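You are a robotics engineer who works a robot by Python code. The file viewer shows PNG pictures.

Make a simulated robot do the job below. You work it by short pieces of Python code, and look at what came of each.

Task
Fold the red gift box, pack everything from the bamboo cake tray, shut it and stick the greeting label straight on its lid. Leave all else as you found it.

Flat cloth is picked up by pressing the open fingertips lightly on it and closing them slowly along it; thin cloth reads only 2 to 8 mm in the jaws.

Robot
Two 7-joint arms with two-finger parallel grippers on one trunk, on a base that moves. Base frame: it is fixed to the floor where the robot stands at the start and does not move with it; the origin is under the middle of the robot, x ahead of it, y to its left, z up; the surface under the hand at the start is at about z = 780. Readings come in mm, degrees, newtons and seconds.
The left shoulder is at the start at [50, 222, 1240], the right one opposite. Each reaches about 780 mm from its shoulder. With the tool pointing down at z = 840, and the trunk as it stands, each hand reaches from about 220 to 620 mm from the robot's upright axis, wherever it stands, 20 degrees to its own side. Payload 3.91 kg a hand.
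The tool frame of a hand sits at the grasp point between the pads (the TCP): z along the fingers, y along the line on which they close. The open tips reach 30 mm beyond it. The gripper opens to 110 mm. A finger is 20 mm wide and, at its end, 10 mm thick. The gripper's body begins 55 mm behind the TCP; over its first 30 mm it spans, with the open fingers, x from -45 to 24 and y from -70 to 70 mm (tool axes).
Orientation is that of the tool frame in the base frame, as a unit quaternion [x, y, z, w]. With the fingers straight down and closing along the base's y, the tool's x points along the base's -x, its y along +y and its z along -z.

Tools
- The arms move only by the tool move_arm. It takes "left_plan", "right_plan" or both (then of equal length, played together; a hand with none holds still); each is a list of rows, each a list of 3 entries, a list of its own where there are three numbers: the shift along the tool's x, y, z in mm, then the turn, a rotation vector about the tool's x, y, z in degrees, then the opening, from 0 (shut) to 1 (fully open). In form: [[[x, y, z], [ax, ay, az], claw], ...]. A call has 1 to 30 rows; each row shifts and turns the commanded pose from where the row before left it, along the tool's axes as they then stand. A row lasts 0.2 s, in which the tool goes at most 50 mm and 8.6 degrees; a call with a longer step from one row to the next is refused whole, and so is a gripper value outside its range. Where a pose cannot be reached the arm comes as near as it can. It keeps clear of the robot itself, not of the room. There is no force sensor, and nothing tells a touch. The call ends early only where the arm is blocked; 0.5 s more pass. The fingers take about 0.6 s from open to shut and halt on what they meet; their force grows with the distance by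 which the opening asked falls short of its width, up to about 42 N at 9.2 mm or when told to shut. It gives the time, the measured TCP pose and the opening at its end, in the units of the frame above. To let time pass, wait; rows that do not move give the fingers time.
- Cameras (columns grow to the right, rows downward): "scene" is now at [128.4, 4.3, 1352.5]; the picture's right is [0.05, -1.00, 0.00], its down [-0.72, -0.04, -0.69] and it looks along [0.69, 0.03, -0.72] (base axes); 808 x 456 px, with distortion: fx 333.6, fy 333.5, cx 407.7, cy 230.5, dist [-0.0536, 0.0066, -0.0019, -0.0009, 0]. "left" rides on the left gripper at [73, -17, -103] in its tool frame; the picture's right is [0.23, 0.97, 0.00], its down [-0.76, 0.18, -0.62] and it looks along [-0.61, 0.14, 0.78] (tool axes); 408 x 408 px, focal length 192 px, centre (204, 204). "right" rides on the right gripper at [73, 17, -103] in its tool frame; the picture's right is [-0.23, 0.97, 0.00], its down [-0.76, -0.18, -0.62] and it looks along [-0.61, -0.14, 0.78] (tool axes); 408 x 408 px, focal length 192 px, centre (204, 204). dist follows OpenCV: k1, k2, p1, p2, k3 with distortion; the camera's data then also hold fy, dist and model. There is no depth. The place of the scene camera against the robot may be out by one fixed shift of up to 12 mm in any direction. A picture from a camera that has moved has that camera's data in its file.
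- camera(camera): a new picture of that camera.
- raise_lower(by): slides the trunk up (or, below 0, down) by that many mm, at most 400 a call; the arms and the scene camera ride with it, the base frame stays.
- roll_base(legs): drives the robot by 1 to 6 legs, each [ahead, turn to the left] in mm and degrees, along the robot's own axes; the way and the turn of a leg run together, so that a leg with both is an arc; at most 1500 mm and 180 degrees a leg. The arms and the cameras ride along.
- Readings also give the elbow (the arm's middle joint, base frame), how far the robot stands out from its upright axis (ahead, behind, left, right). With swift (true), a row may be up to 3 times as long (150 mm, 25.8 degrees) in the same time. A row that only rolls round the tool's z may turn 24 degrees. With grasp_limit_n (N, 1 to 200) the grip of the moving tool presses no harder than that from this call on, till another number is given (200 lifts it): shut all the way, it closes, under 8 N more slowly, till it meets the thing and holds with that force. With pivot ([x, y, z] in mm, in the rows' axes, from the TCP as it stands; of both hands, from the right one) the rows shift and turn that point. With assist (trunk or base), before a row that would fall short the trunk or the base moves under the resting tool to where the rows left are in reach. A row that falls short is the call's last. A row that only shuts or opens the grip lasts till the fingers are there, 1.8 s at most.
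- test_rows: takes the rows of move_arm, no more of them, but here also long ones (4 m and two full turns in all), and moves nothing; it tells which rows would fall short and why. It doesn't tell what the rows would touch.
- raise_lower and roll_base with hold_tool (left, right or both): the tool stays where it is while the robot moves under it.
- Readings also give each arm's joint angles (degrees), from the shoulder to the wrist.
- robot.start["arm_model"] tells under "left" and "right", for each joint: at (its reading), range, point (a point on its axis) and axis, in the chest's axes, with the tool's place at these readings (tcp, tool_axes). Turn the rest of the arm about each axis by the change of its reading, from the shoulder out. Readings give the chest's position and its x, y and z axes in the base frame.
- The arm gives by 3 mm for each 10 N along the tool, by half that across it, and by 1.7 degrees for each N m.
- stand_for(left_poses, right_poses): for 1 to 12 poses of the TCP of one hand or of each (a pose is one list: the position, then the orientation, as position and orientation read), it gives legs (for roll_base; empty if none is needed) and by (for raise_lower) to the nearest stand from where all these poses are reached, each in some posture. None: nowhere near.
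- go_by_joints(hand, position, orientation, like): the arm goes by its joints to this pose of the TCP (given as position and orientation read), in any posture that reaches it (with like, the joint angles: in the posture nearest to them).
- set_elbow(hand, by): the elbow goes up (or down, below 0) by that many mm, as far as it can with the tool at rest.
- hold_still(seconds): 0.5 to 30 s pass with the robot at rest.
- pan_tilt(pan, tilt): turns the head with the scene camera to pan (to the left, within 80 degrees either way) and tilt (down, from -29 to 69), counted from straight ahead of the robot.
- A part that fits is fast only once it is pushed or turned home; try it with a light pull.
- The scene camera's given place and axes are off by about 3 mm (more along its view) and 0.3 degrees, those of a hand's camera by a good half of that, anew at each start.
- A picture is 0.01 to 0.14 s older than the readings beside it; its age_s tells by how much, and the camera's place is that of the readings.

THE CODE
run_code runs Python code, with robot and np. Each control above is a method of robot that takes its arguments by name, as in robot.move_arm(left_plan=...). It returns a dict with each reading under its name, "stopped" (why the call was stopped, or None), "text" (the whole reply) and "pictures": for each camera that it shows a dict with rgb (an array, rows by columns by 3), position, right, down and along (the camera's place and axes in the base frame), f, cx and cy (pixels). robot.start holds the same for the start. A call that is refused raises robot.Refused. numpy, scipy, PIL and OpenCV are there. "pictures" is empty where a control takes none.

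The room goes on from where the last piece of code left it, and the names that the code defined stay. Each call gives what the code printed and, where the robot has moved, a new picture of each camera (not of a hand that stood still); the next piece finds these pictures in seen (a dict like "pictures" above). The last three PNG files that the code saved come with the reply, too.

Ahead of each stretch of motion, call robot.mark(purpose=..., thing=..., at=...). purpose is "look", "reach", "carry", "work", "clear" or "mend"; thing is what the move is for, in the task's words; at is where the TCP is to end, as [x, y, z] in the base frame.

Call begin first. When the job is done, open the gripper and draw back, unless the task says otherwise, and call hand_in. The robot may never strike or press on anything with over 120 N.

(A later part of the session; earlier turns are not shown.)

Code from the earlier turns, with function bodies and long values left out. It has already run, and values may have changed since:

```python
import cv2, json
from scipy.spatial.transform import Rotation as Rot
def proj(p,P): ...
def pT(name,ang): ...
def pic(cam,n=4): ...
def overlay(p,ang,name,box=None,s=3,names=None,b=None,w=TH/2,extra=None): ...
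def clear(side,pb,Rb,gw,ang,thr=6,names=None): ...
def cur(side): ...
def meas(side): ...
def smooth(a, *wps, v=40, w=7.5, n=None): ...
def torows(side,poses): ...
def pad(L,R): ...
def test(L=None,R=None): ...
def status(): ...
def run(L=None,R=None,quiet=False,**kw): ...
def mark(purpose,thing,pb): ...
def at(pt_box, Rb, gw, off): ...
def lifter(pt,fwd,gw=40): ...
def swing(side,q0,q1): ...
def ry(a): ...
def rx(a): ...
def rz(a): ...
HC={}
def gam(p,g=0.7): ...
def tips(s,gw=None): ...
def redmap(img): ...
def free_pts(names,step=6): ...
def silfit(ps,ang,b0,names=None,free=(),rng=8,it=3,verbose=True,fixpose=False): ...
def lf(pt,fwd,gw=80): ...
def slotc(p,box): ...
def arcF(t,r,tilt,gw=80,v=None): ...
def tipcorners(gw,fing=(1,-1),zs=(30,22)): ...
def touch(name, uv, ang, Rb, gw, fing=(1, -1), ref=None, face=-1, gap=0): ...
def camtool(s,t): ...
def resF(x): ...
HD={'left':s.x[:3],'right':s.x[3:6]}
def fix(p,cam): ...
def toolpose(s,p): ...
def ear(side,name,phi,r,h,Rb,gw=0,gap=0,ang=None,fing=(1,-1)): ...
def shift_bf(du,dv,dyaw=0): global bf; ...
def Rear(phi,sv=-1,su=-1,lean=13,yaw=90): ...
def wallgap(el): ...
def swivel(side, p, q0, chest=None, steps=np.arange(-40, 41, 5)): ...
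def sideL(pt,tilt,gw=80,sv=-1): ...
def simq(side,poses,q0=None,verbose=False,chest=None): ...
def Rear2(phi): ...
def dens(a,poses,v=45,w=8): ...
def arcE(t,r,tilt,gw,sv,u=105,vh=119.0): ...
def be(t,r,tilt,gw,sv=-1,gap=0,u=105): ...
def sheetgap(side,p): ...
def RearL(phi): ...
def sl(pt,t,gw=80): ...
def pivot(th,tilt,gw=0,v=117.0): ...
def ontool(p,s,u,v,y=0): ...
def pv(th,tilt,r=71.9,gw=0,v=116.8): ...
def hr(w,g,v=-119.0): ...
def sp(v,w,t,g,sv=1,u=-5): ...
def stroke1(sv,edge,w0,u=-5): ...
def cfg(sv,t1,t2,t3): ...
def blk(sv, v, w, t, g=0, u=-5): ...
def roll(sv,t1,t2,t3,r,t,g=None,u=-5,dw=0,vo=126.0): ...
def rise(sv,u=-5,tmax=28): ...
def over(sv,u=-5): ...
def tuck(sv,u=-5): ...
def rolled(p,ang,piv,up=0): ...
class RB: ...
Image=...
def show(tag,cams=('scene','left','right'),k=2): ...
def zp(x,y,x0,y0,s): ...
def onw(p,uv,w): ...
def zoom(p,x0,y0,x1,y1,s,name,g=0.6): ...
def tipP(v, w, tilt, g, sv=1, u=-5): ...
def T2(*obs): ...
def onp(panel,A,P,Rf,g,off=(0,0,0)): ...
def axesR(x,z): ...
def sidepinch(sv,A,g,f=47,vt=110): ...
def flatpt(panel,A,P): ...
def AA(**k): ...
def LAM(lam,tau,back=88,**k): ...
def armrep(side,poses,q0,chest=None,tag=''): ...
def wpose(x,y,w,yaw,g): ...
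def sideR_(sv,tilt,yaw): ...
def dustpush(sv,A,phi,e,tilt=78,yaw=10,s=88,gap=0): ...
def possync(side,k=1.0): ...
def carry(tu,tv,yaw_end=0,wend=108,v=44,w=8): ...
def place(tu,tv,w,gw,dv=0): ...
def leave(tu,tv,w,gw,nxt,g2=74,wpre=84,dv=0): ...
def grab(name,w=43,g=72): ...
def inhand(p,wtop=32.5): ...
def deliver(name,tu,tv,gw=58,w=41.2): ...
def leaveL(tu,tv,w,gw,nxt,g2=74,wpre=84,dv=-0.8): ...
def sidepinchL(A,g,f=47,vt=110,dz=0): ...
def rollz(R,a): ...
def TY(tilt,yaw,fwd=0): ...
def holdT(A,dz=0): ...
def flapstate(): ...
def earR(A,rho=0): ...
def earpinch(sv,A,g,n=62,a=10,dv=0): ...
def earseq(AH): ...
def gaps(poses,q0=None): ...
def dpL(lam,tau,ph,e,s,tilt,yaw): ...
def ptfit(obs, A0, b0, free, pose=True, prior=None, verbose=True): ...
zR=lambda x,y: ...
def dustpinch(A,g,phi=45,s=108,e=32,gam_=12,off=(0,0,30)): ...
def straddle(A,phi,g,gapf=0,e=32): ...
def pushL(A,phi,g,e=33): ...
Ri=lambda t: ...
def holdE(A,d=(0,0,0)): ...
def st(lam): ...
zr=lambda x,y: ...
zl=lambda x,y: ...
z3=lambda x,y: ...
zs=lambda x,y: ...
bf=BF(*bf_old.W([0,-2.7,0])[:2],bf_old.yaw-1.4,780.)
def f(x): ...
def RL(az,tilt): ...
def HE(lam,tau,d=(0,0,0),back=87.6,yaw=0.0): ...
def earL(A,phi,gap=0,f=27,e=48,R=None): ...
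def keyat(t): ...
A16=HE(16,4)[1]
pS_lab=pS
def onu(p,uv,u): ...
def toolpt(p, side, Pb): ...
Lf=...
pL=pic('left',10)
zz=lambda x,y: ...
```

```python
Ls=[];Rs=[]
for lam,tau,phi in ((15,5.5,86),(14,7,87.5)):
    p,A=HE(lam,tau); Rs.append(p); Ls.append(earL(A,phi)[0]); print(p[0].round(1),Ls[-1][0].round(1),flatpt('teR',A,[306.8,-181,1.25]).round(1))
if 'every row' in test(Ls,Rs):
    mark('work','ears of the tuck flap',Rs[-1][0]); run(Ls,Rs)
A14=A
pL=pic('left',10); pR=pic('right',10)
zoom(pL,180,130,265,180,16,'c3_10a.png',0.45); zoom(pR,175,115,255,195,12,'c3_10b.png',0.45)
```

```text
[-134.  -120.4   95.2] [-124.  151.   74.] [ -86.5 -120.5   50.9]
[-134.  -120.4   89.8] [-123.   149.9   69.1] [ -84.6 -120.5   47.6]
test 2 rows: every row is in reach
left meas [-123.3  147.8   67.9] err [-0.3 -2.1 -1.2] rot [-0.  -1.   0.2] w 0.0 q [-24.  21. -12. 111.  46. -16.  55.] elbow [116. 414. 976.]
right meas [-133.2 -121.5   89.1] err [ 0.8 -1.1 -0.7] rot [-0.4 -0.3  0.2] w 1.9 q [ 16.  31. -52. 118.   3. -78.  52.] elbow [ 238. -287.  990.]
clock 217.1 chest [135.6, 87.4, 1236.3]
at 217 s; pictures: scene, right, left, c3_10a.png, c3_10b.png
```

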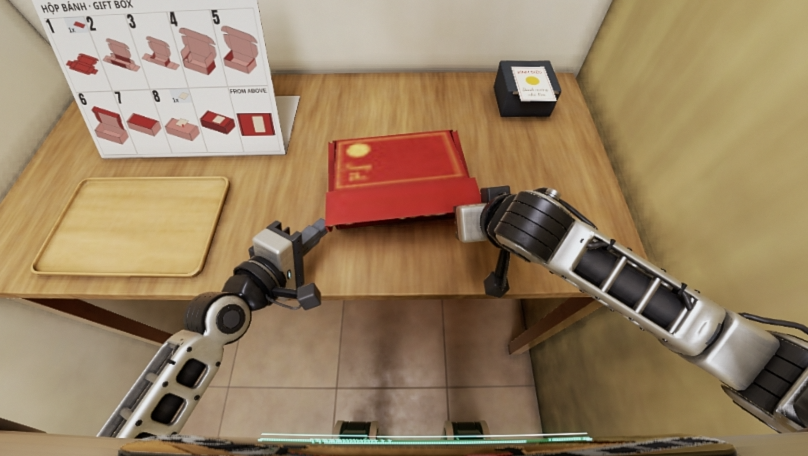

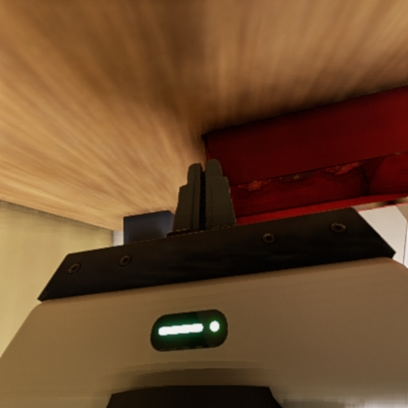

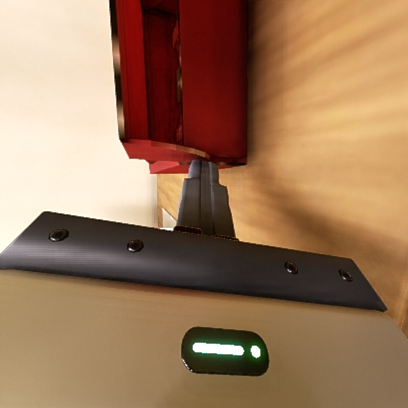

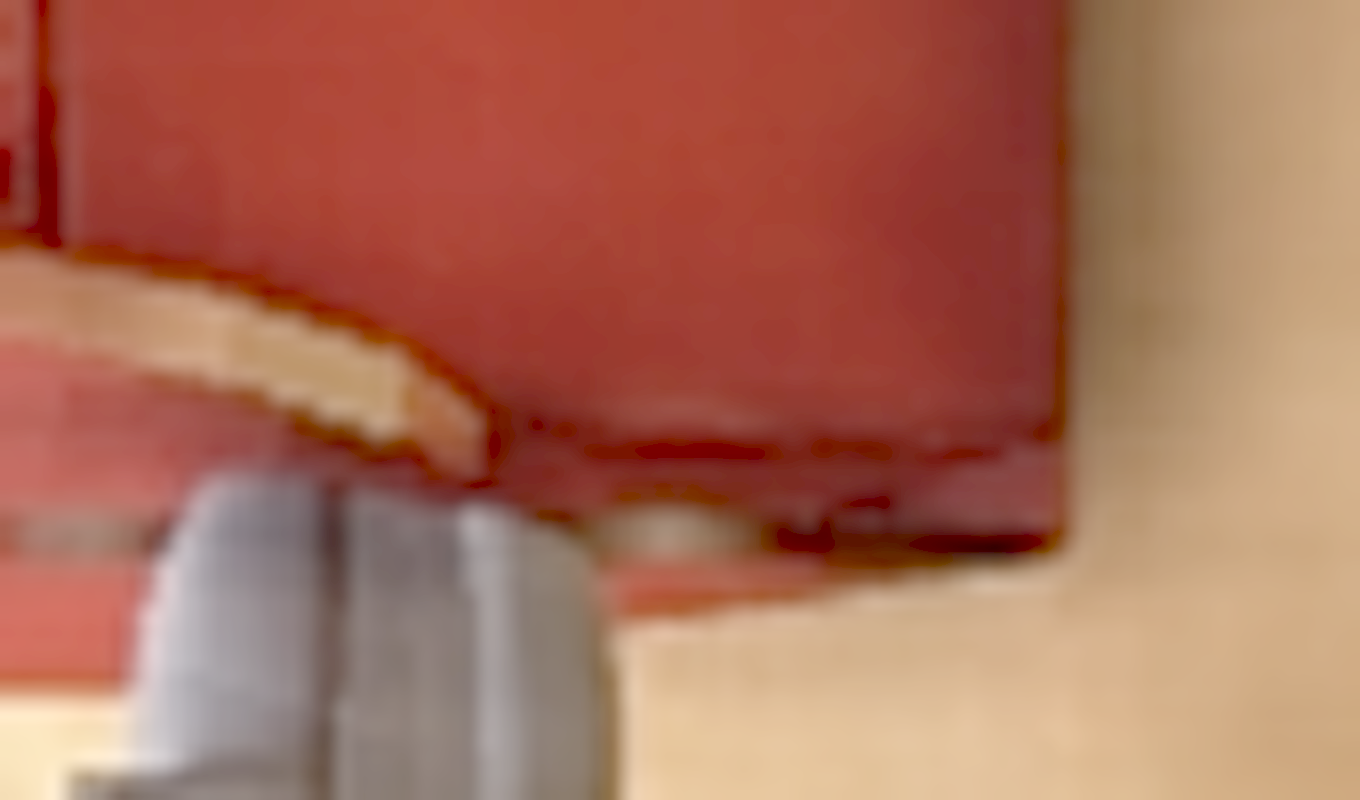

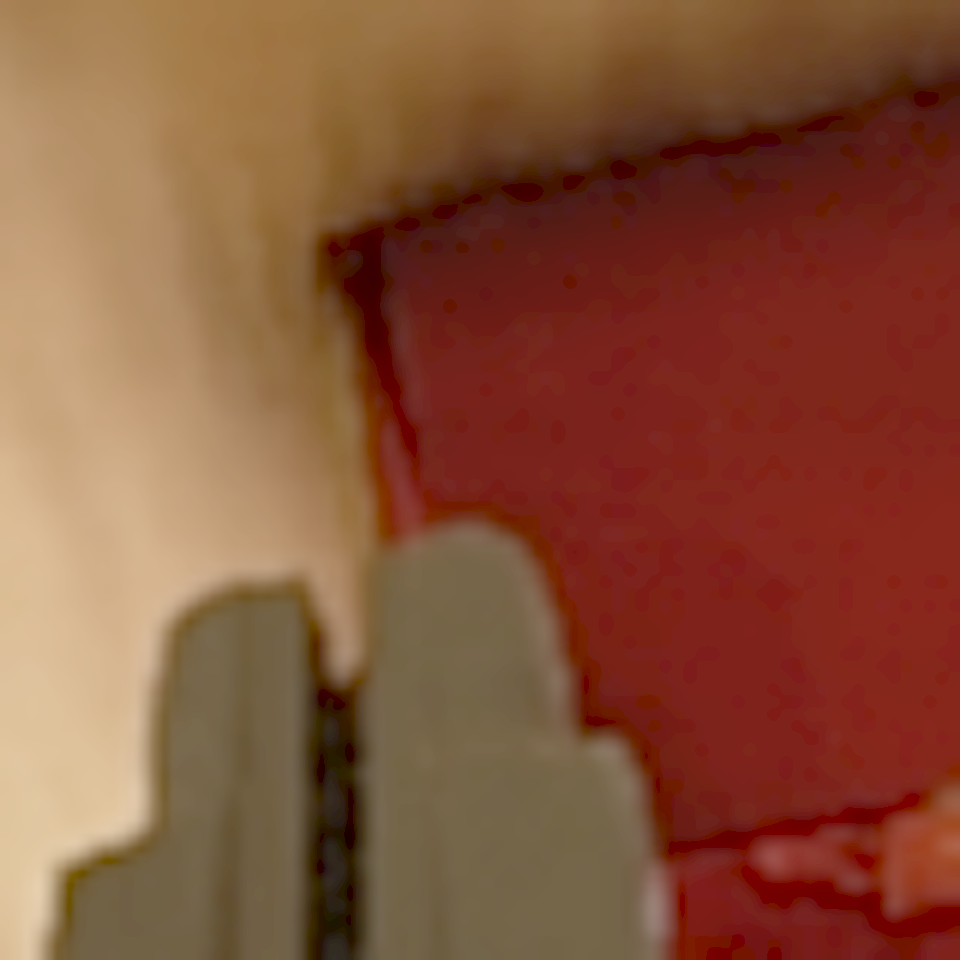

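```python
zz=lambda x,y: zp(x,y,180,130,16)
for nm,xy,u in (('wall in',(680,508),-78),('wall out',(680,556),-78),('wall in',(100,518),-78),('wall out',(100,558),-78),('corner',(680,445),-80.5),('tip out',(483,480),-84.6),('tip in',(483,425),-84.6),('facet out',(400,440),-100),('facet in',(400,372),-100),('facet2 out',(225,380),-115),('facet2 in',(225,298),-115)):
    print(nm,onu(pL,zz(*xy),u).round(1))
zz=lambda x,y: zp(x,y,175,115,12)
for nm,xy,u in (('wall',(338,310),-78),('wall',(350,420),-78),('wall',(360,520),-78),('corner',(388,280),-78.5),('corner',(408,420),-80),('corner',(426,510),-81)):
    P=onu(pR,zz(*xy)+[2,0],u); print(nm,P.round(1),toolpt(pR,'right',P).round(1))
```

```text
wall in [-78.  122.   27.6]
wall out [-78.  124.7  27.7]
wall in [-78.  123.4  63.4]
wall out [-78.  125.5  63.5]
corner [-80.5 118.7  29. ]
tip out [-84.6 121.6  43.7]
tip in [-84.6 118.6  43.6]
facet out [-100.   121.7   55.7]
facet in [-100.   118.5   55.6]
facet2 out [-115.   121.5   70.6]
facet2 in [-115.   118.2   70.5]
wall [ -78.  -121.9   10.1] [ 2.  -0.1 96.4]
wall [ -78.  -122.4   21.2] [-4.5 -0.6 87.4]
wall [ -78.  -122.8   31. ] [-10.3  -1.   79.5]
corner [ -78.5 -117.1    8.6] [ 3.3  4.8 97.3]
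corner [ -80.  -117.2   23.6] [-4.4  4.6 84.2]
corner [ -81.  -116.8   33. ] [-9.1  4.9 76. ]
at 217 s; pictures: none, as the robot has not moved
```

```python
p,A=HE(13.5,11); l=earL(A,87.5)[0]; l=(l[0]+[0,0.9,0],l[1],0)
print(p[0].round(1),l[0].round(1),flatpt('teR',A,[306.8,-181,1.25]).round(1))
mark('work','ears of the tuck flap',p[0]); run([l],[p])
pL=pic('left',10); pR=pic('right',10)
zoom(pL,180,130,265,180,16,'c3_11a.png',0.45); zoom(pR,175,115,255,195,12,'c3_11b.png',0.45)
```

```text
[-132.8 -120.4   83.7] [-119.7  150.8   65.3] [ -80.3 -120.5   45.5]
left meas [-118.8  149.7   66.3] err [ 0.9 -1.2  1. ] rot [ 0.  -0.9  0.1] w 0.0 q [-23.  22. -13. 110.  47. -16.  54.] elbow [124. 418. 971.]
right meas [-133.1 -120.6   83.2] err [-0.4 -0.2 -0.5] rot [-0.1 -0.3  0.1] w 1.9 q [ 13.  32. -53. 117.  -2. -73.  55.] elbow [ 227. -288.  984.]
clock 217.9 chest [135.7, 87.6, 1236.3]
at 218 s; pictures: scene, right, left, c3_11a.png, c3_11b.png
```

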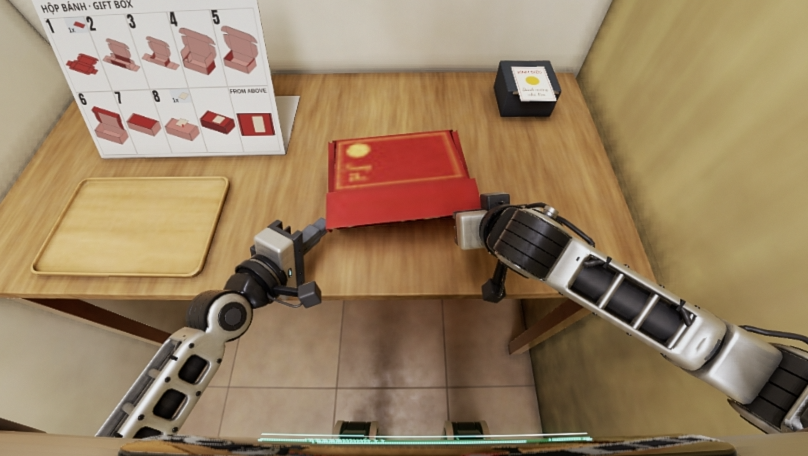

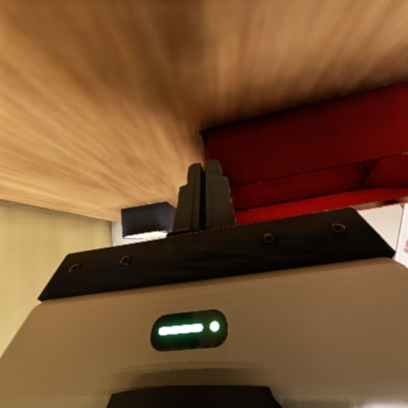

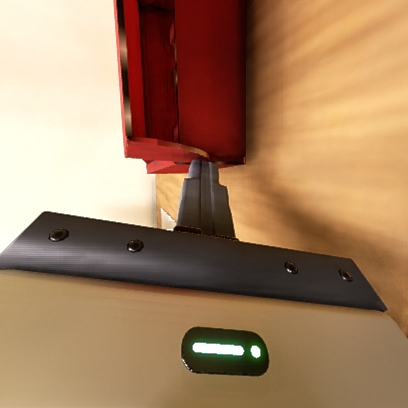

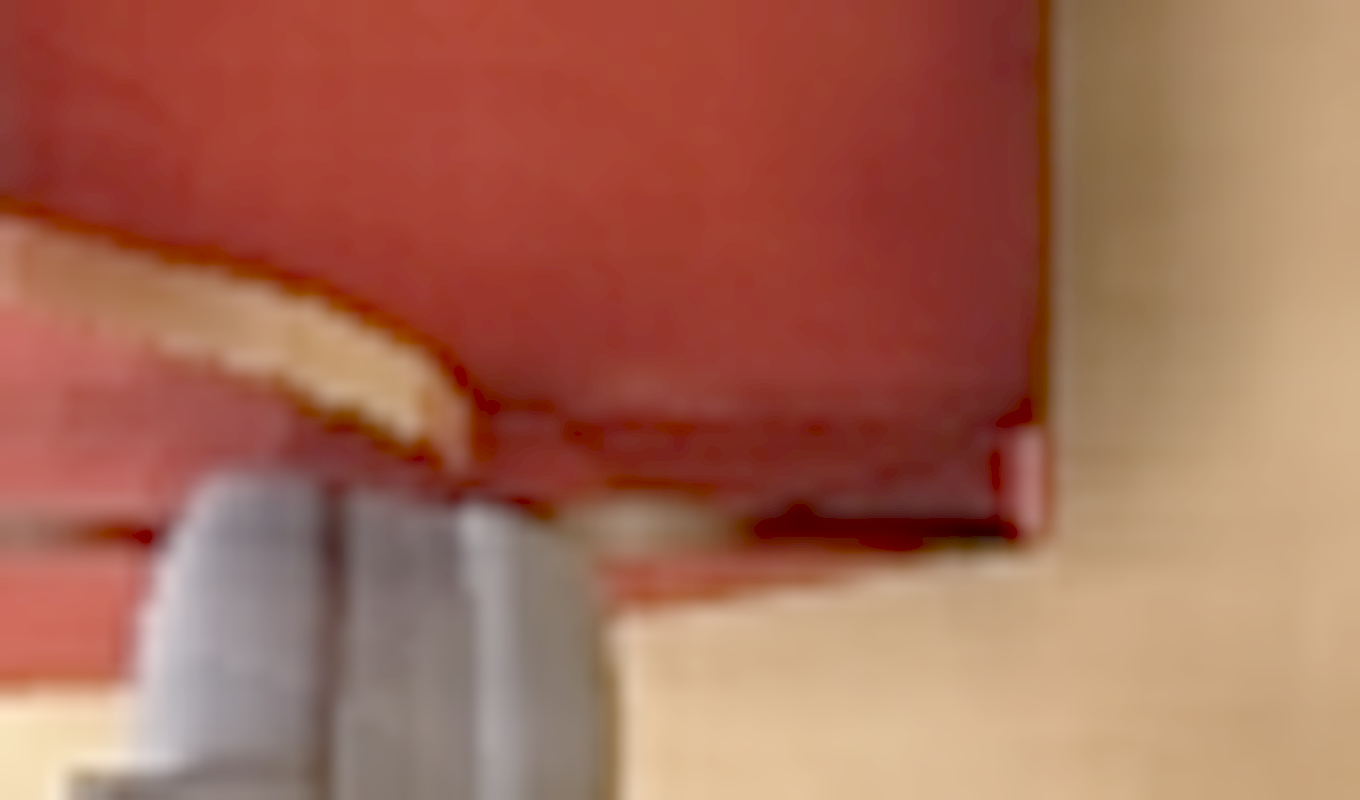

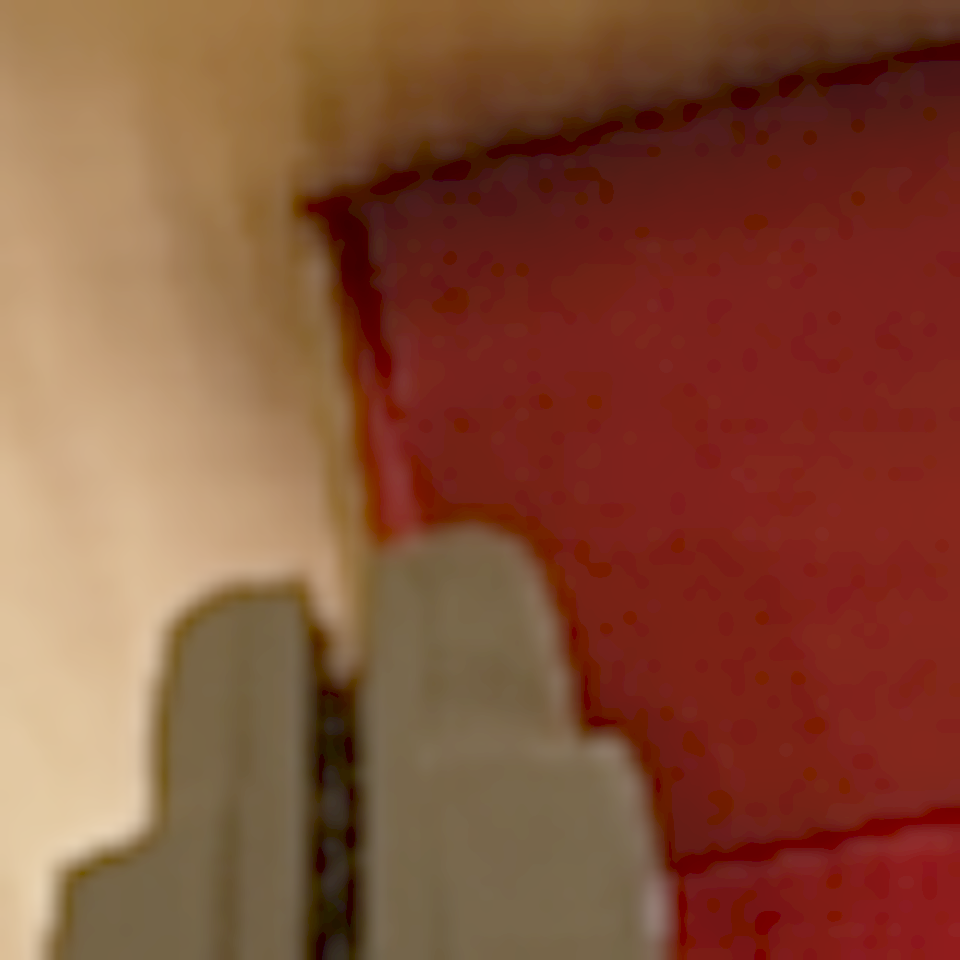

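```python
def lead(lam,tau,back=87.6):
    A=LAM(lam,tau,back); a=flatpt('teR',A,[303.8,-120.5,1.25]); b=flatpt('teR',A,[306.8,-181,1.25])
    c=np.array([[-74,71.],[-74,68.5]]); d=(b-a)[[0,2]]; d/=np.linalg.norm(d); nrm=np.array([-d[1],d[0]])
    return float(((c-a[[0,2]])@nrm).min()),b
for lam in (13,12,11,10,9,8,7,6,5,4,3,2,1,0):
    ts=[t for t in np.arange(0,92,0.5) if lead(lam,t)[0]>0]; t=max(ts); p,A=HE(lam,t)
    print(lam,t,lead(lam,t)[1].round(1),p[0].round(),clear('right',*p,A,thr=25,names=['front']))
Ls=[];Rs=[]
for lam,tau in ((13,14),(12,17)):
    p,A=HE(lam,tau); l=earL(A,87.5)[0]; Ls.append((l[0]+[0,0.9,0],l[1],0)); Rs.append(p); print(Ls[-1][0].round(1),p[0].round(1),lead(lam,tau),clear('left',*Ls[-1],A,names=['sideL','spineL','front'],thr=15))
mark('work','ears of the tuck flap',Rs[-1][0]); run(Ls,Rs)
pL=pic('left',10); pR=pic('right',10); pS=pic('scene',4)
zoom(pL,180,130,265,180,16,'c3_12a.png',0.45); zoom(pR,175,115,255,195,12,'c3_12b.png',0.45)
overlay(pS,A,'c3_12c.png',(270,115,500,250),6,names=['front','lid','tuck','spineL','spineR'],w=0);
```

```text
13 17.0 [ -73.7 -120.5   43.7] [-130. -120.   76.] [('front', 'f+1', 18.9), ('front', 'f-1', 19.3)]
12 17.0 [ -73.2 -120.5   41. ] [-130. -120.   72.] [('front', 'f+1', 19.0), ('front', 'f-1', 19.3)]
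11 17.5 [ -72.2 -120.5   38.3] [-130. -120.   68.] [('front', 'f+1', 18.6), ('front', 'f-1', 19.0)]
10 18.0 [ -71.1 -120.5   35.7] [-130. -120.   64.] [('front', 'f+1', 18.2), ('front', 'f-1', 18.6)]
9 18.5 [ -70.  -120.5   33.1] [-129. -120.   60.] [('front', 'f+1', 17.8), ('front', 'f-1', 18.2)]
8 19.5 [ -68.3 -120.5   30.6] [-128. -120.   55.] [('front', 'f+1', 16.8), ('front', 'f-1', 17.3), ('table', 'cam', 24.6)]
7 20.5 [ -66.5 -120.5   28.2] [-128. -120.   50.] [('front', 'f+1', 15.8), ('front', 'f-1', 16.3), ('table', 'cam', 15.4)]
6 22.5 [ -63.7 -120.5   26. ] [-126. -120.   45.] [('front', 'f+1', 14.0), ('front', 'f-1', 14.5), ('table', 'f+1', 21.2), ('table', 'f-1', 21.1), ('table', 'cam', 3.2)]
5 25.0 [ -60.3 -120.5   24.2] [-123. -120.   39.] [('front', 'f+1', 11.6), ('front', 'f-1', 12.2), ('table', 'f+1', 16.8), ('table', 'f-1', 16.7), ('table', 'cam', -10.3)]
4 29.0 [ -55.5 -120.5   23. ] [-120. -120.   33.] [('front', 'f+1', 7.8), ('front', 'f-1', 8.6), ('table', 'f+1', 12.1), ('table', 'F+1', 23.4), ('table', 'f-1', 12.1), ('table', 'F-1', 23.4), ('table', 'cam', -27.9)]
3 35.5 [ -48.4 -120.5   23.5] [-113. -120.   25.] [('front', 'f+1', 1.9), ('front', 'f-1', 3.8), ('table', 'f+1', 7.4), ('table', 'F+1', 15.0), ('table', 'f-1', 7.4), ('table', 'F-1', 15.0), ('table', 'body', 15.2), ('table', 'body2', 22.8), ('table', 'wrist', 14.9), ('table', 'cam', -51.2)]
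2 47.5 [ -37.1 -120.5   28.5] [-101. -120.   15.] [('front', 'f+1', -5.2), ('front', 'F+1', 20.4), ('front', 'f-1', 2.6), ('front', 'F-1', 20.7), ('table', 'f+1', 4.1), ('table', 'F+1', 5.0), ('table', 'f-1', 4.1), ('table', 'F-1', 5.0), ('table', 'body', -7.5), ('table', 'body2', -6.7), ('table', 'wrist', -20.0), ('table', 'cam', -84.4)]
1 73.5 [ -20.5 -120.5   48.7] [ -71. -120.    8.] [('front', 'f+1', 1.6), ('front', 'F+1', -8.1), ('front', 'f-1', 3.6), ('front', 'F-1', 2.6), ('table', 'f+1', -1.2), ('table', 'F+1', -24.7), ('table', 'f-1', -1.2), ('table', 'F-1', -24.8), ('table', 'body', -50.4), ('table', 'body2', -60.6), ('table', 'wrist', -122.0), ('table', 'cam', -141.7)]
0 91.5 [ -16.  -120.5   65.5] [ -50. -120.   10.] [('front', 'f+1', 19.4), ('front', 'F+1', 0.7), ('front', 'f-1', 19.8), ('front', 'F-1', 3.1), ('table', 'f+1', 3.3), ('table', 'F+1', -35.2), ('table', 'f-1', 3.3), ('table', 'F-1', -35.2), ('table', 'body', -66.2), ('table', 'body2', -83.0), ('table', 'wrist', -172.7), ('table', 'cam', -156.2)]
[-117.1  150.9   62.3] [-131.6 -120.4   78.7] (2.0108124917064703, array([ -76.88469288, -120.5       ,   43.81190914])) [('sideL', 'f-1', 14.5)]
[-114.3  150.9   57.9] [-130.3 -120.4   72. ] (0.2771865605146173, array([ -73.23946452, -120.5       ,   40.99682739])) [('sideL', 'f-1', 12.1), ('front', 'f-1', 14.3)]
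left meas [-113.9  148.3   57.9] err [ 0.4 -2.6 -0. ] rot [ 0.  -0.9  0.1] w 0.0 q [-22.  22. -14. 108.  48. -14.  54.] elbow [127. 416. 969.]
right meas [-130.6 -122.6   71.9] err [-0.3 -2.2 -0.1] rot [-0.3 -0.1  0.1] w 1.9 q [  9.  32. -54. 115. -14. -65.  60.] elbow [ 209. -289.  983.]
clock 218.8 chest [135.6, 87.4, 1236.3]
at 219 s; pictures: scene, right, left, c3_12a.png, c3_12b.png, c3_12c.png
```

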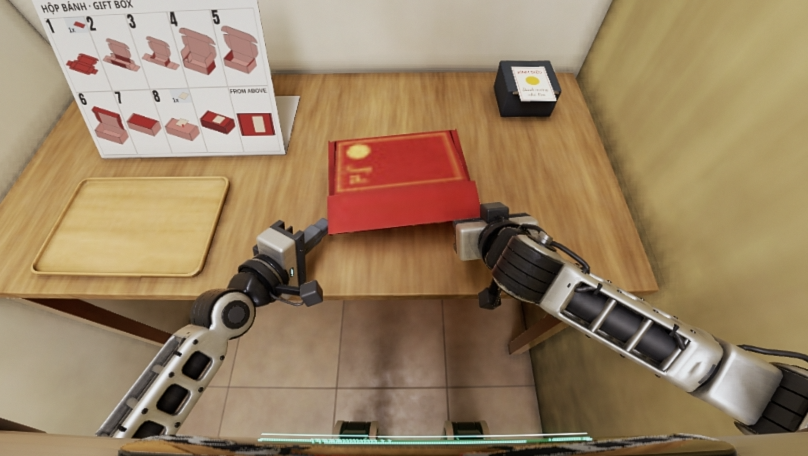

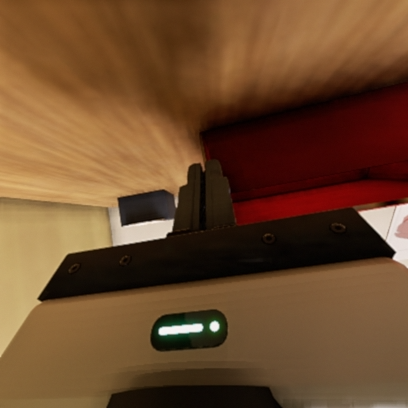

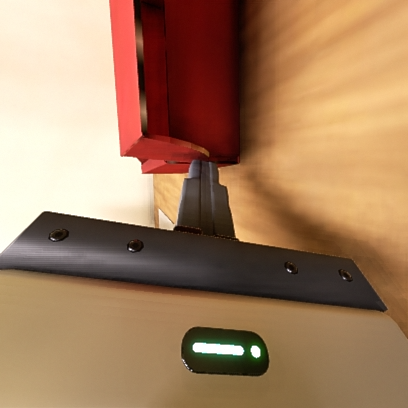

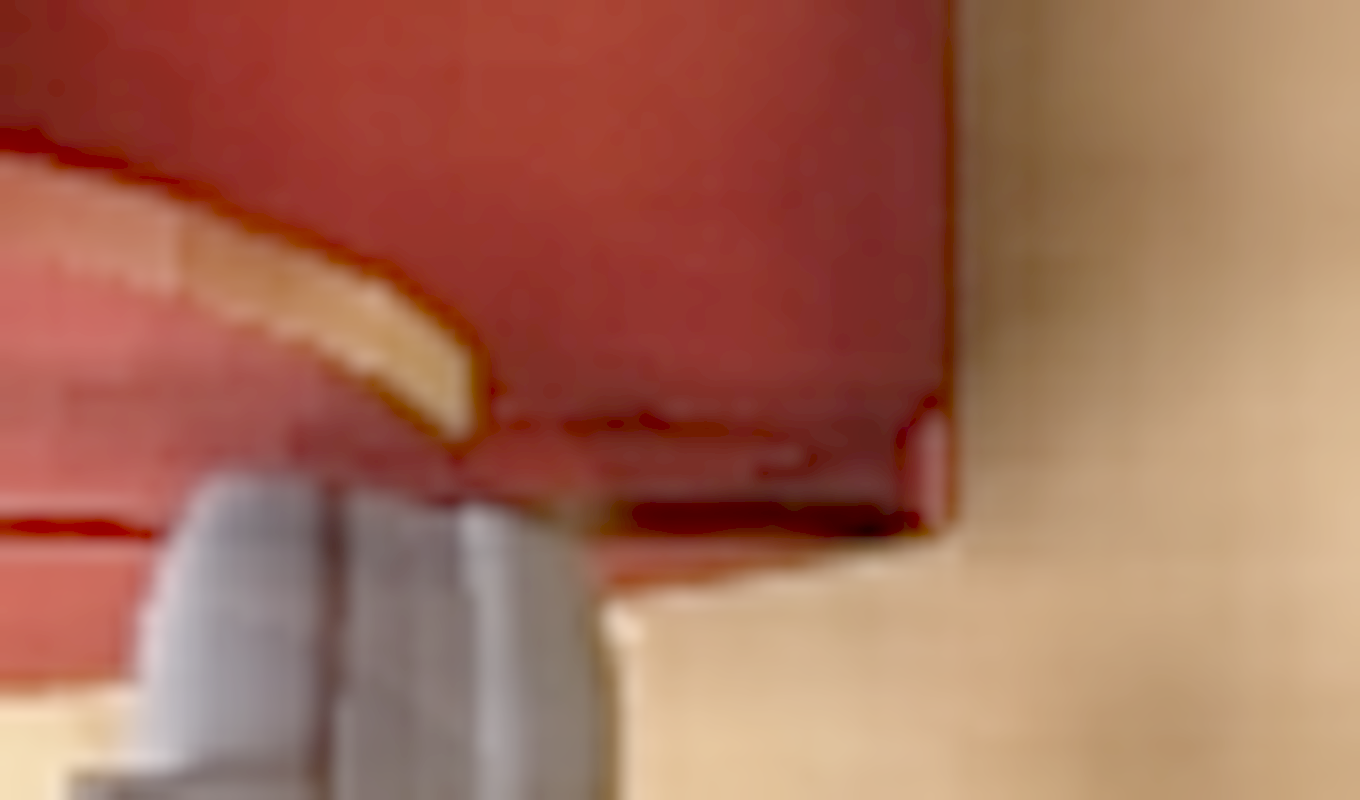

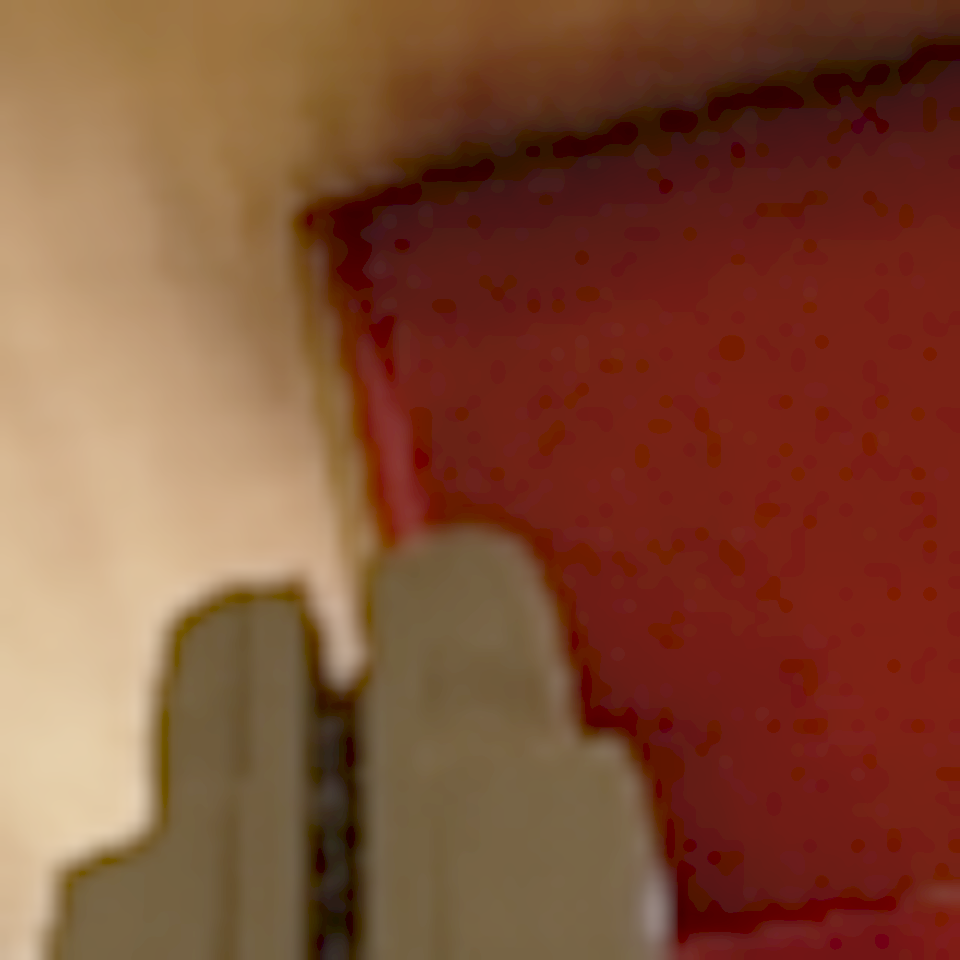

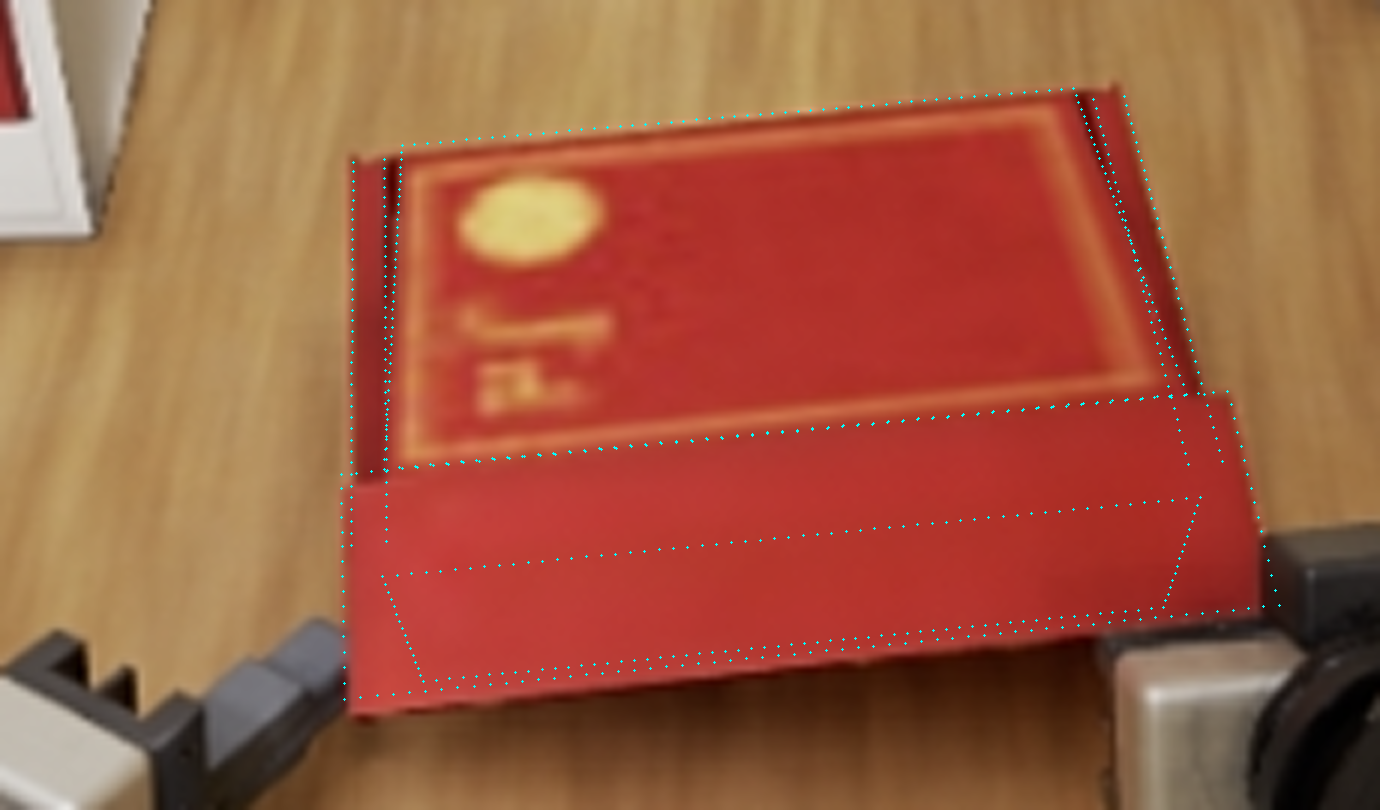

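```python
print('L corner',onw(pL,zp(950,528,180,130,16),0.5).round(1),'R corner',onw(pR,zp(308,212,175,115,12)+[1.5,0],0.5).round(1))
print(bf.B(pL['position']).round(1),bf.B(pR['position']).round(1))
overlay(pL,dict(A,teL=90),'c3_13a.png',(100,60,260,200),7,names=['front','sideL','tuck','teL','spineL'],w=0)
zoom(pR,150,60,408,240,5,'c3_13b.png',0.45)
a=pS['rgb'].astype(float); b=pS_lab['rgb'].astype(float)
d=np.clip(128+(a-b)*1.5,0,255)[115:250,300:500].astype('uint8')
Image.fromarray(cv2.resize(d,None,fx=6,fy=6,interpolation=cv2.INTER_CUBIC)).save('c3_13c.png')
```

```text
L corner [-75.2 124.1   0.5] R corner [ -68.9 -123.7    0.5]
[-228.9  141.1  107.4] [-257.  -106.7   87. ]
at 219 s; pictures: c3_13a.png, c3_13b.png, c3_13c.png
```

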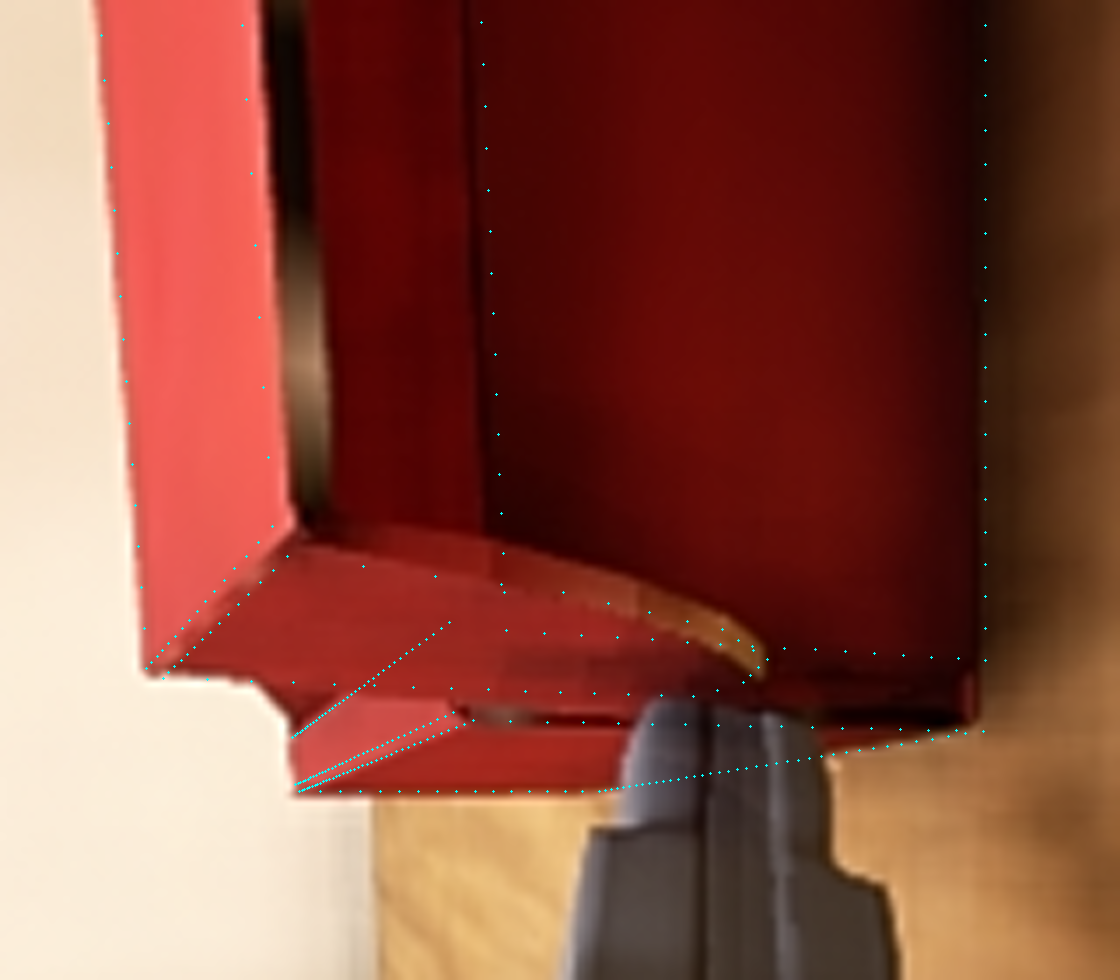

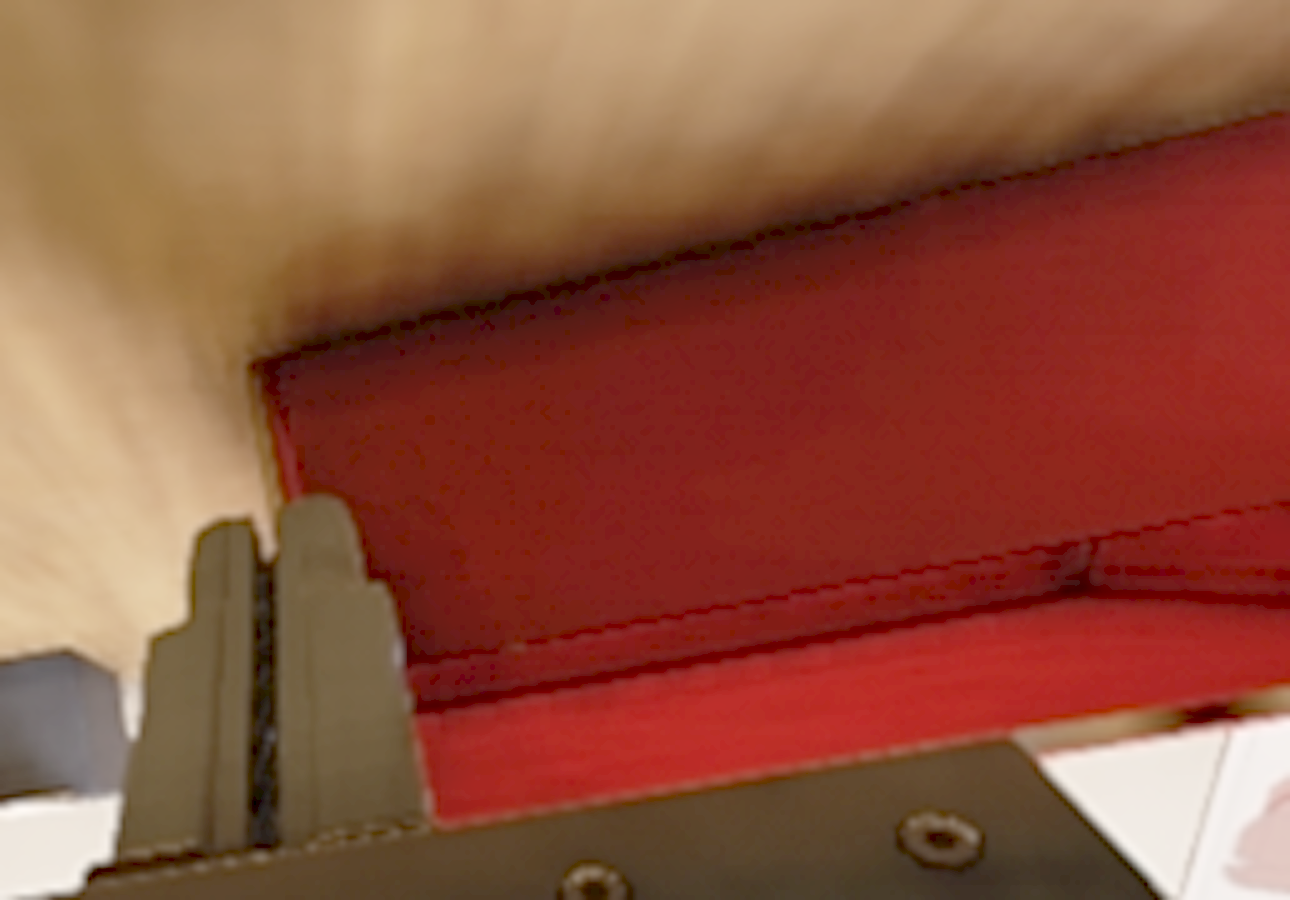

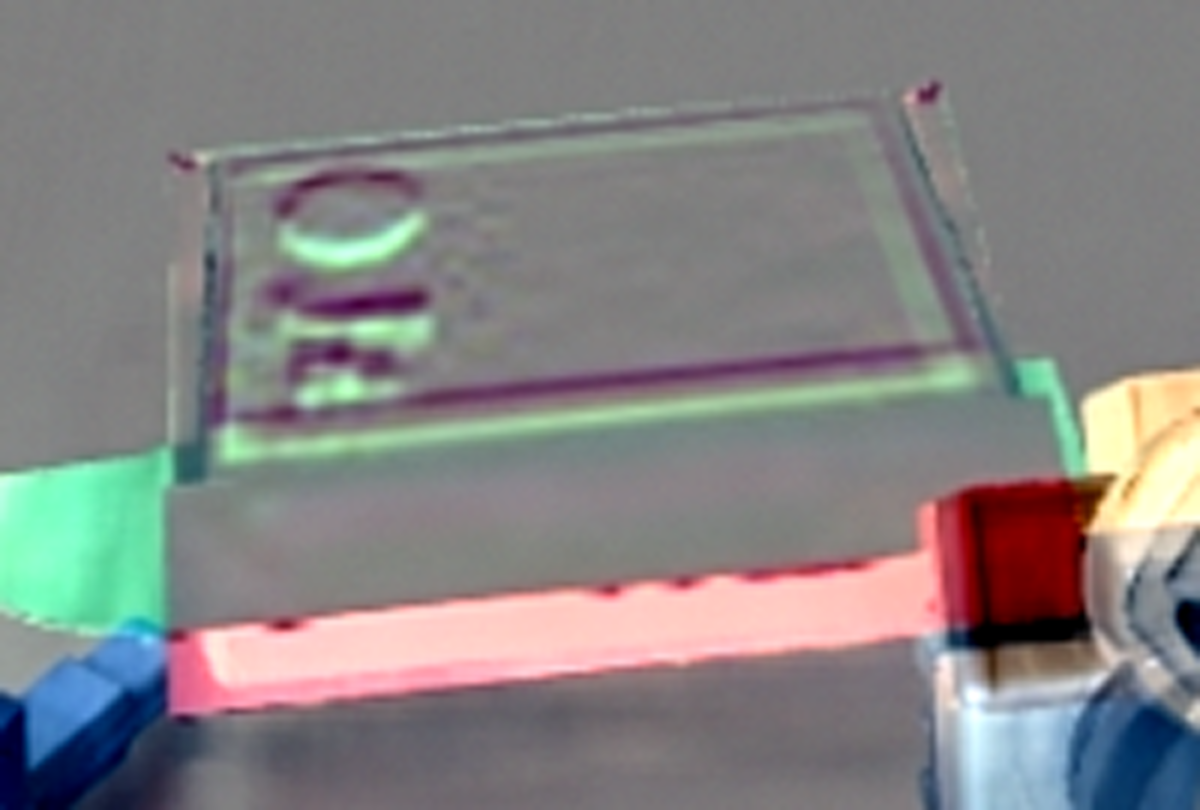

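```python
r=robot.camera(camera='right'); print({k:v for k,v in r.items() if k not in('pictures','text')})
```

```text
{'stopped': None, 'taken': ''}
at 219 s; pictures: none, as the robot has not moved
```

```python
print(HC,HD)
def toolpose(p,cam):
    Rc=Rot.from_matrix(np.array([p['right'],p['down'],p['along']]).T); Rt=Rc*HC[cam][1].inv()
    pt=np.array(p['position'])-Rt.apply(np.array(HC[cam][0])+HD[cam])
    return bf.B(pt),bf.R.inv()*Rt
pR=pic('right',16)
tp,tR=toolpose(pR,'right'); print(tp.round(1),np.degrees((tR*cur('right')[1].inv()).as_rotvec()).round(2))
for z in (10,0,-10): print('gap pred',proj(pR,bf.W(tp+tR.apply([10,0,z]))))
tip=np.array([-15.6,0,62.8])
ex=[tp+tR.apply(tip+[0,dy,0]) for dy in (-1.25-1.3,1.25-1.3)]+[tp+tR.apply(np.array([x,dy,z])) for x,z in ((0,68),(-5,66),(10,70)) for dy in (-1.25-1.3,1.25-1.3)]
im=overlay(dict(pR,rgb=255*(np.clip(pR['rgb'],0,255)/255)**0.45),A,None,(185,125,235,185),18,names=[],extra=ex)
Image.fromarray(im.clip(0,255).astype('uint8')).save('c3_14a.png')
a=pR['rgb'].astype(float)
for y in (138,142,146,150,154,157,162,166): print(y,a[y,198:214,0].round().astype(int),a[y,198:214,1].round().astype(int))
```

```text
{'left': (array([  72.82690835,  -16.45417309, -103.14582691]), Rotation.from_matrix(array([[ 2.27828777e-01, -7.62897172e-01, -6.05047067e-01],
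                            [ 9.73701105e-01,  1.78794592e-01,  1.41204293e-01],
                            [ 4.54788091e-04, -6.21305399e-01,  7.83568373e-01]]))), 'right': (array([  72.6,   17.9, -104.7]), Rotation.from_matrix(array([[-2.27093702e-01, -7.61416634e-01, -6.07184618e-01],
                            [ 9.73872876e-01, -1.77723873e-01, -1.41371307e-01],
                            [-2.68736994e-04, -6.23425164e-01,  7.81882979e-01]])))} {'left': array([-0.97321783,  1.4986322 ,  1.43811853]), 'right': array([ 0.91578993, -1.88407277, -0.41219632])}
[-129.7 -122.8   71. ] [-0.2  -0.01  0.07]
gap pred [202.22918295 173.89327787]
gap pred [202.12136973 181.69017818]
gap pred [201.99892093 190.54550264]
138 [68 55 42 38 26 22 19 20 23 23 25 27 28 27 27 27] [36 25 15 13  4  1  0  0  2  1  2  2  2  2  2  2]
142 [76 70 54 50 49 38 35 32 28 27 33 34 34 34 34 34] [40 36 24 21 20  7  4  2  0  0  3  3  2  2  2  2]
146 [85 86 80 66 62 55 45 48 49 43 44 43 43 42 41 41] [46 48 44 33 30 21  6  5  5  1  3  3  3  3  3  3]
150 [112 108 101  83  70  67  53  49  57  61  55  44  38  37  37  37] [66 64 59 46 35 33 16  3  5  7  6  2  1  2  3  2]
154 [135 131 128 119  86  74  74  58  53  62  63  51  42  38  37  37] [84 80 80 74 48 39 38 17  3  6  8  2  2  2  2  3]
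157 [153 148 143 136 118  91  80  66  54  59  64  60  47  38  34  34] [99 94 90 86 73 51 42 25  7  4  7  7  2  0  1  2]
162 [146 133 136 155 150 121  87  58  44  42  42  41  42  41  42  44] [101  88  88 105 100  76  50  29  22  24  25  25  26  26  27  28]
166 [ 42  40  37  74 124 138  92  46  42  42  42  44  44  44  45  46] [27 24 16 44 85 97 58 22 25 28 28 29 29 30 30 30]
at 219 s; pictures: c3_14a.png
```

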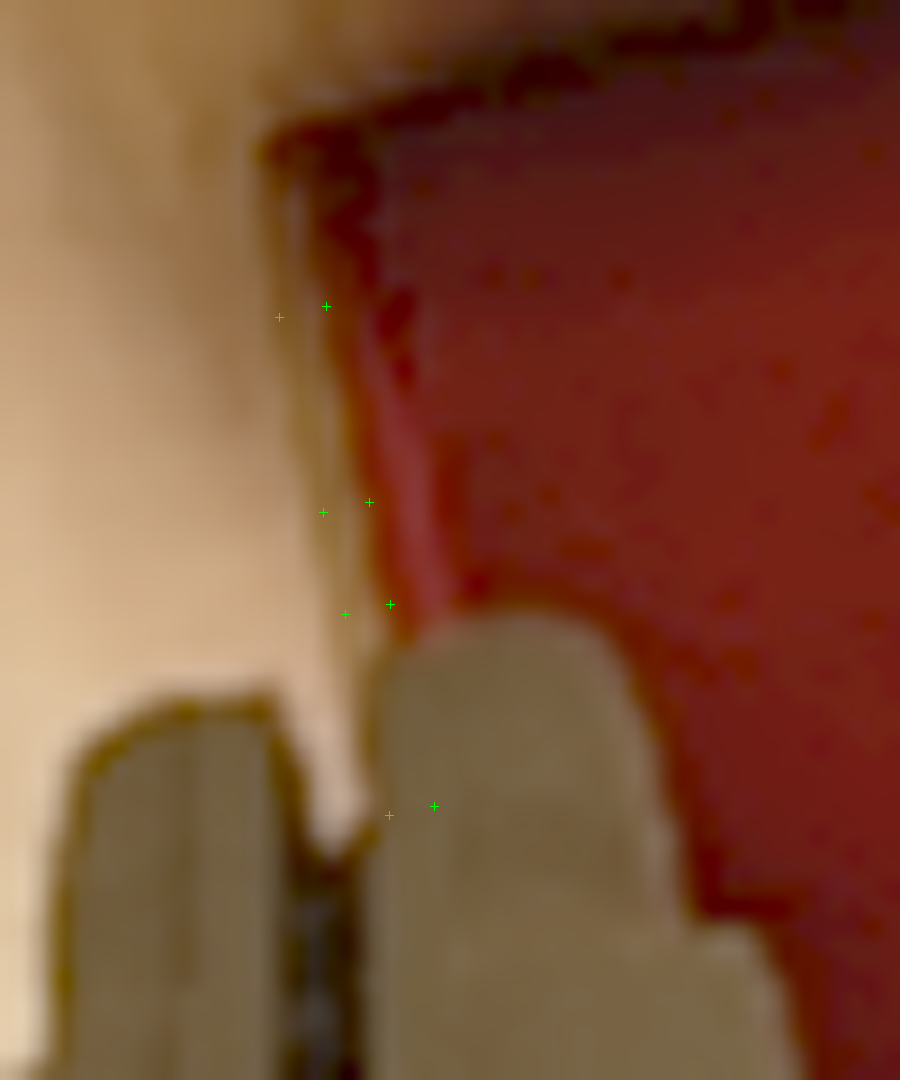

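```python
for nm,xy,u in (('wall in',(203.2,146),-74),('wall in',(203.9,150),-74),('wall in',(204.85,154),-74),('wall in',(205.05,157),-74),('corner',(208.6,150),-76),('corner',(209.1,154),-76.5),('corner',(209.8,157),-77)):
    P=onu(pR,np.array(xy)-[0.4,0],u); print(nm,P.round(1),tR.inv().apply(P-tp).round(1))
def HE2(lam,tau,te=90,d=(0,0,0)):
    p,A=HE(lam,tau,d); Ra,ta=pT('teR',A); A=dict(A,teR=te); Rb_,tb=pT('teR',A)
    M=Rb_@Ra.T; return (M@(p[0]-ta)+tb,Rot.from_matrix(M)*p[1],0),A
Ls=[];Rs=[]
for lam,tau,te in ((12,15.5,91.5),(12,16,92.2),(11.5,18.5,92.2),(11,20.5,92.2)):
    p,A=HE2(lam,tau,te); l=earL(A,87.5)[0]; Ls.append((l[0]+[0,1.2,0],l[1],0)); Rs.append(p); print(Ls[-1][0].round(1),p[0].round(1),lead(lam,tau),clear('left',*Ls[-1],A,names=['sideL','spineL','front'],thr=15))
pS0=pS
mark('work','ears of the tuck flap',Rs[-1][0]); run(Ls,Rs)
pL=pic('left',10); pR=pic('right',12); pS=pic('scene',6)
zoom(pL,110,110,265,190,9,'c3_15a.png',0.45); zoom(pR,185,125,235,185,18,'c3_15b.png',0.45)
def sdiff(a,b,name,box=(300,115,500,250),s=6):
    x0,y0,x1,y1=box; d=np.clip(128+(a['rgb'].astype(float)-b['rgb'].astype(float))*1.5,0,255)[y0:y1,x0:x1].astype('uint8')
    Image.fromarray(cv2.resize(d,None,fx=s,fy=s,interpolation=cv2.INTER_CUBIC)).save(name)
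sdiff(pS,pS0,'c3_15c.png')
```

```text
wall in [ -74.  -124.5   16.7] [ 2.8 -1.6 77.7]
wall in [ -74.  -124.5   20.8] [-0.2 -1.6 75. ]
wall in [ -74.  -124.3   24.9] [-3.3 -1.4 72.2]
wall in [ -74.  -124.6   27.9] [-5.5 -1.7 70.2]
corner [ -76.  -119.8   22.6] [-0.1  3.1 72.3]
corner [ -76.5 -120.    26.7] [-2.9  2.9 69.2]
corner [ -77.  -119.8   29.9] [-4.9  3.1 66.7]
[-115.6  151.2   58.5] [-131.  -119.8   73.5] (1.1463240046444496, array([ -74.82923285, -120.5       ,   41.0178195 ])) [('sideL', 'f-1', 13.4)]
[-115.2  151.2   58.3] [-130.8 -119.5   73. ] (0.8564944552448869, array([ -74.29937787, -120.5       ,   41.00619771])) [('sideL', 'f-1', 13.0)]
[-112.8  151.2   55.8] [-129.5 -119.5   68.7] (-0.5049995682595588, array([ -71.39807115, -120.5       ,   39.69648449])) [('sideL', 'f+1', 14.8), ('sideL', 'f-1', 11.1), ('front', 'f-1', 13.4)]
[-110.9  151.2   53.6] [-128.3 -119.5   65. ] (-1.4681852992283915, array([ -69.01904329, -120.5       ,   38.50692902])) [('sideL', 'f+1', 13.2), ('sideL', 'f-1', 9.5), ('front', 'f-1', 12.0)]
left meas [-110.5  150.6   54.5] err [ 0.3 -0.6  0.9] rot [-0.  -1.2  0.3] w 0.0 q [-21.  23. -15. 106.  49. -13.  54.] elbow [132. 426. 971.]
right meas [-128.7 -121.1   66.8] err [-0.3 -1.7  1.8] rot [-0.7 -0.1 -0.1] w 2.3 q [  7.  32. -54. 113. -20. -58.  64.] elbow [ 193. -286.  978.]
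clock 220.0 chest [133.1, 88.0, 1236.6]
at 220 s; pictures: scene, right, left, c3_15a.png, c3_15b.png, c3_15c.png
```

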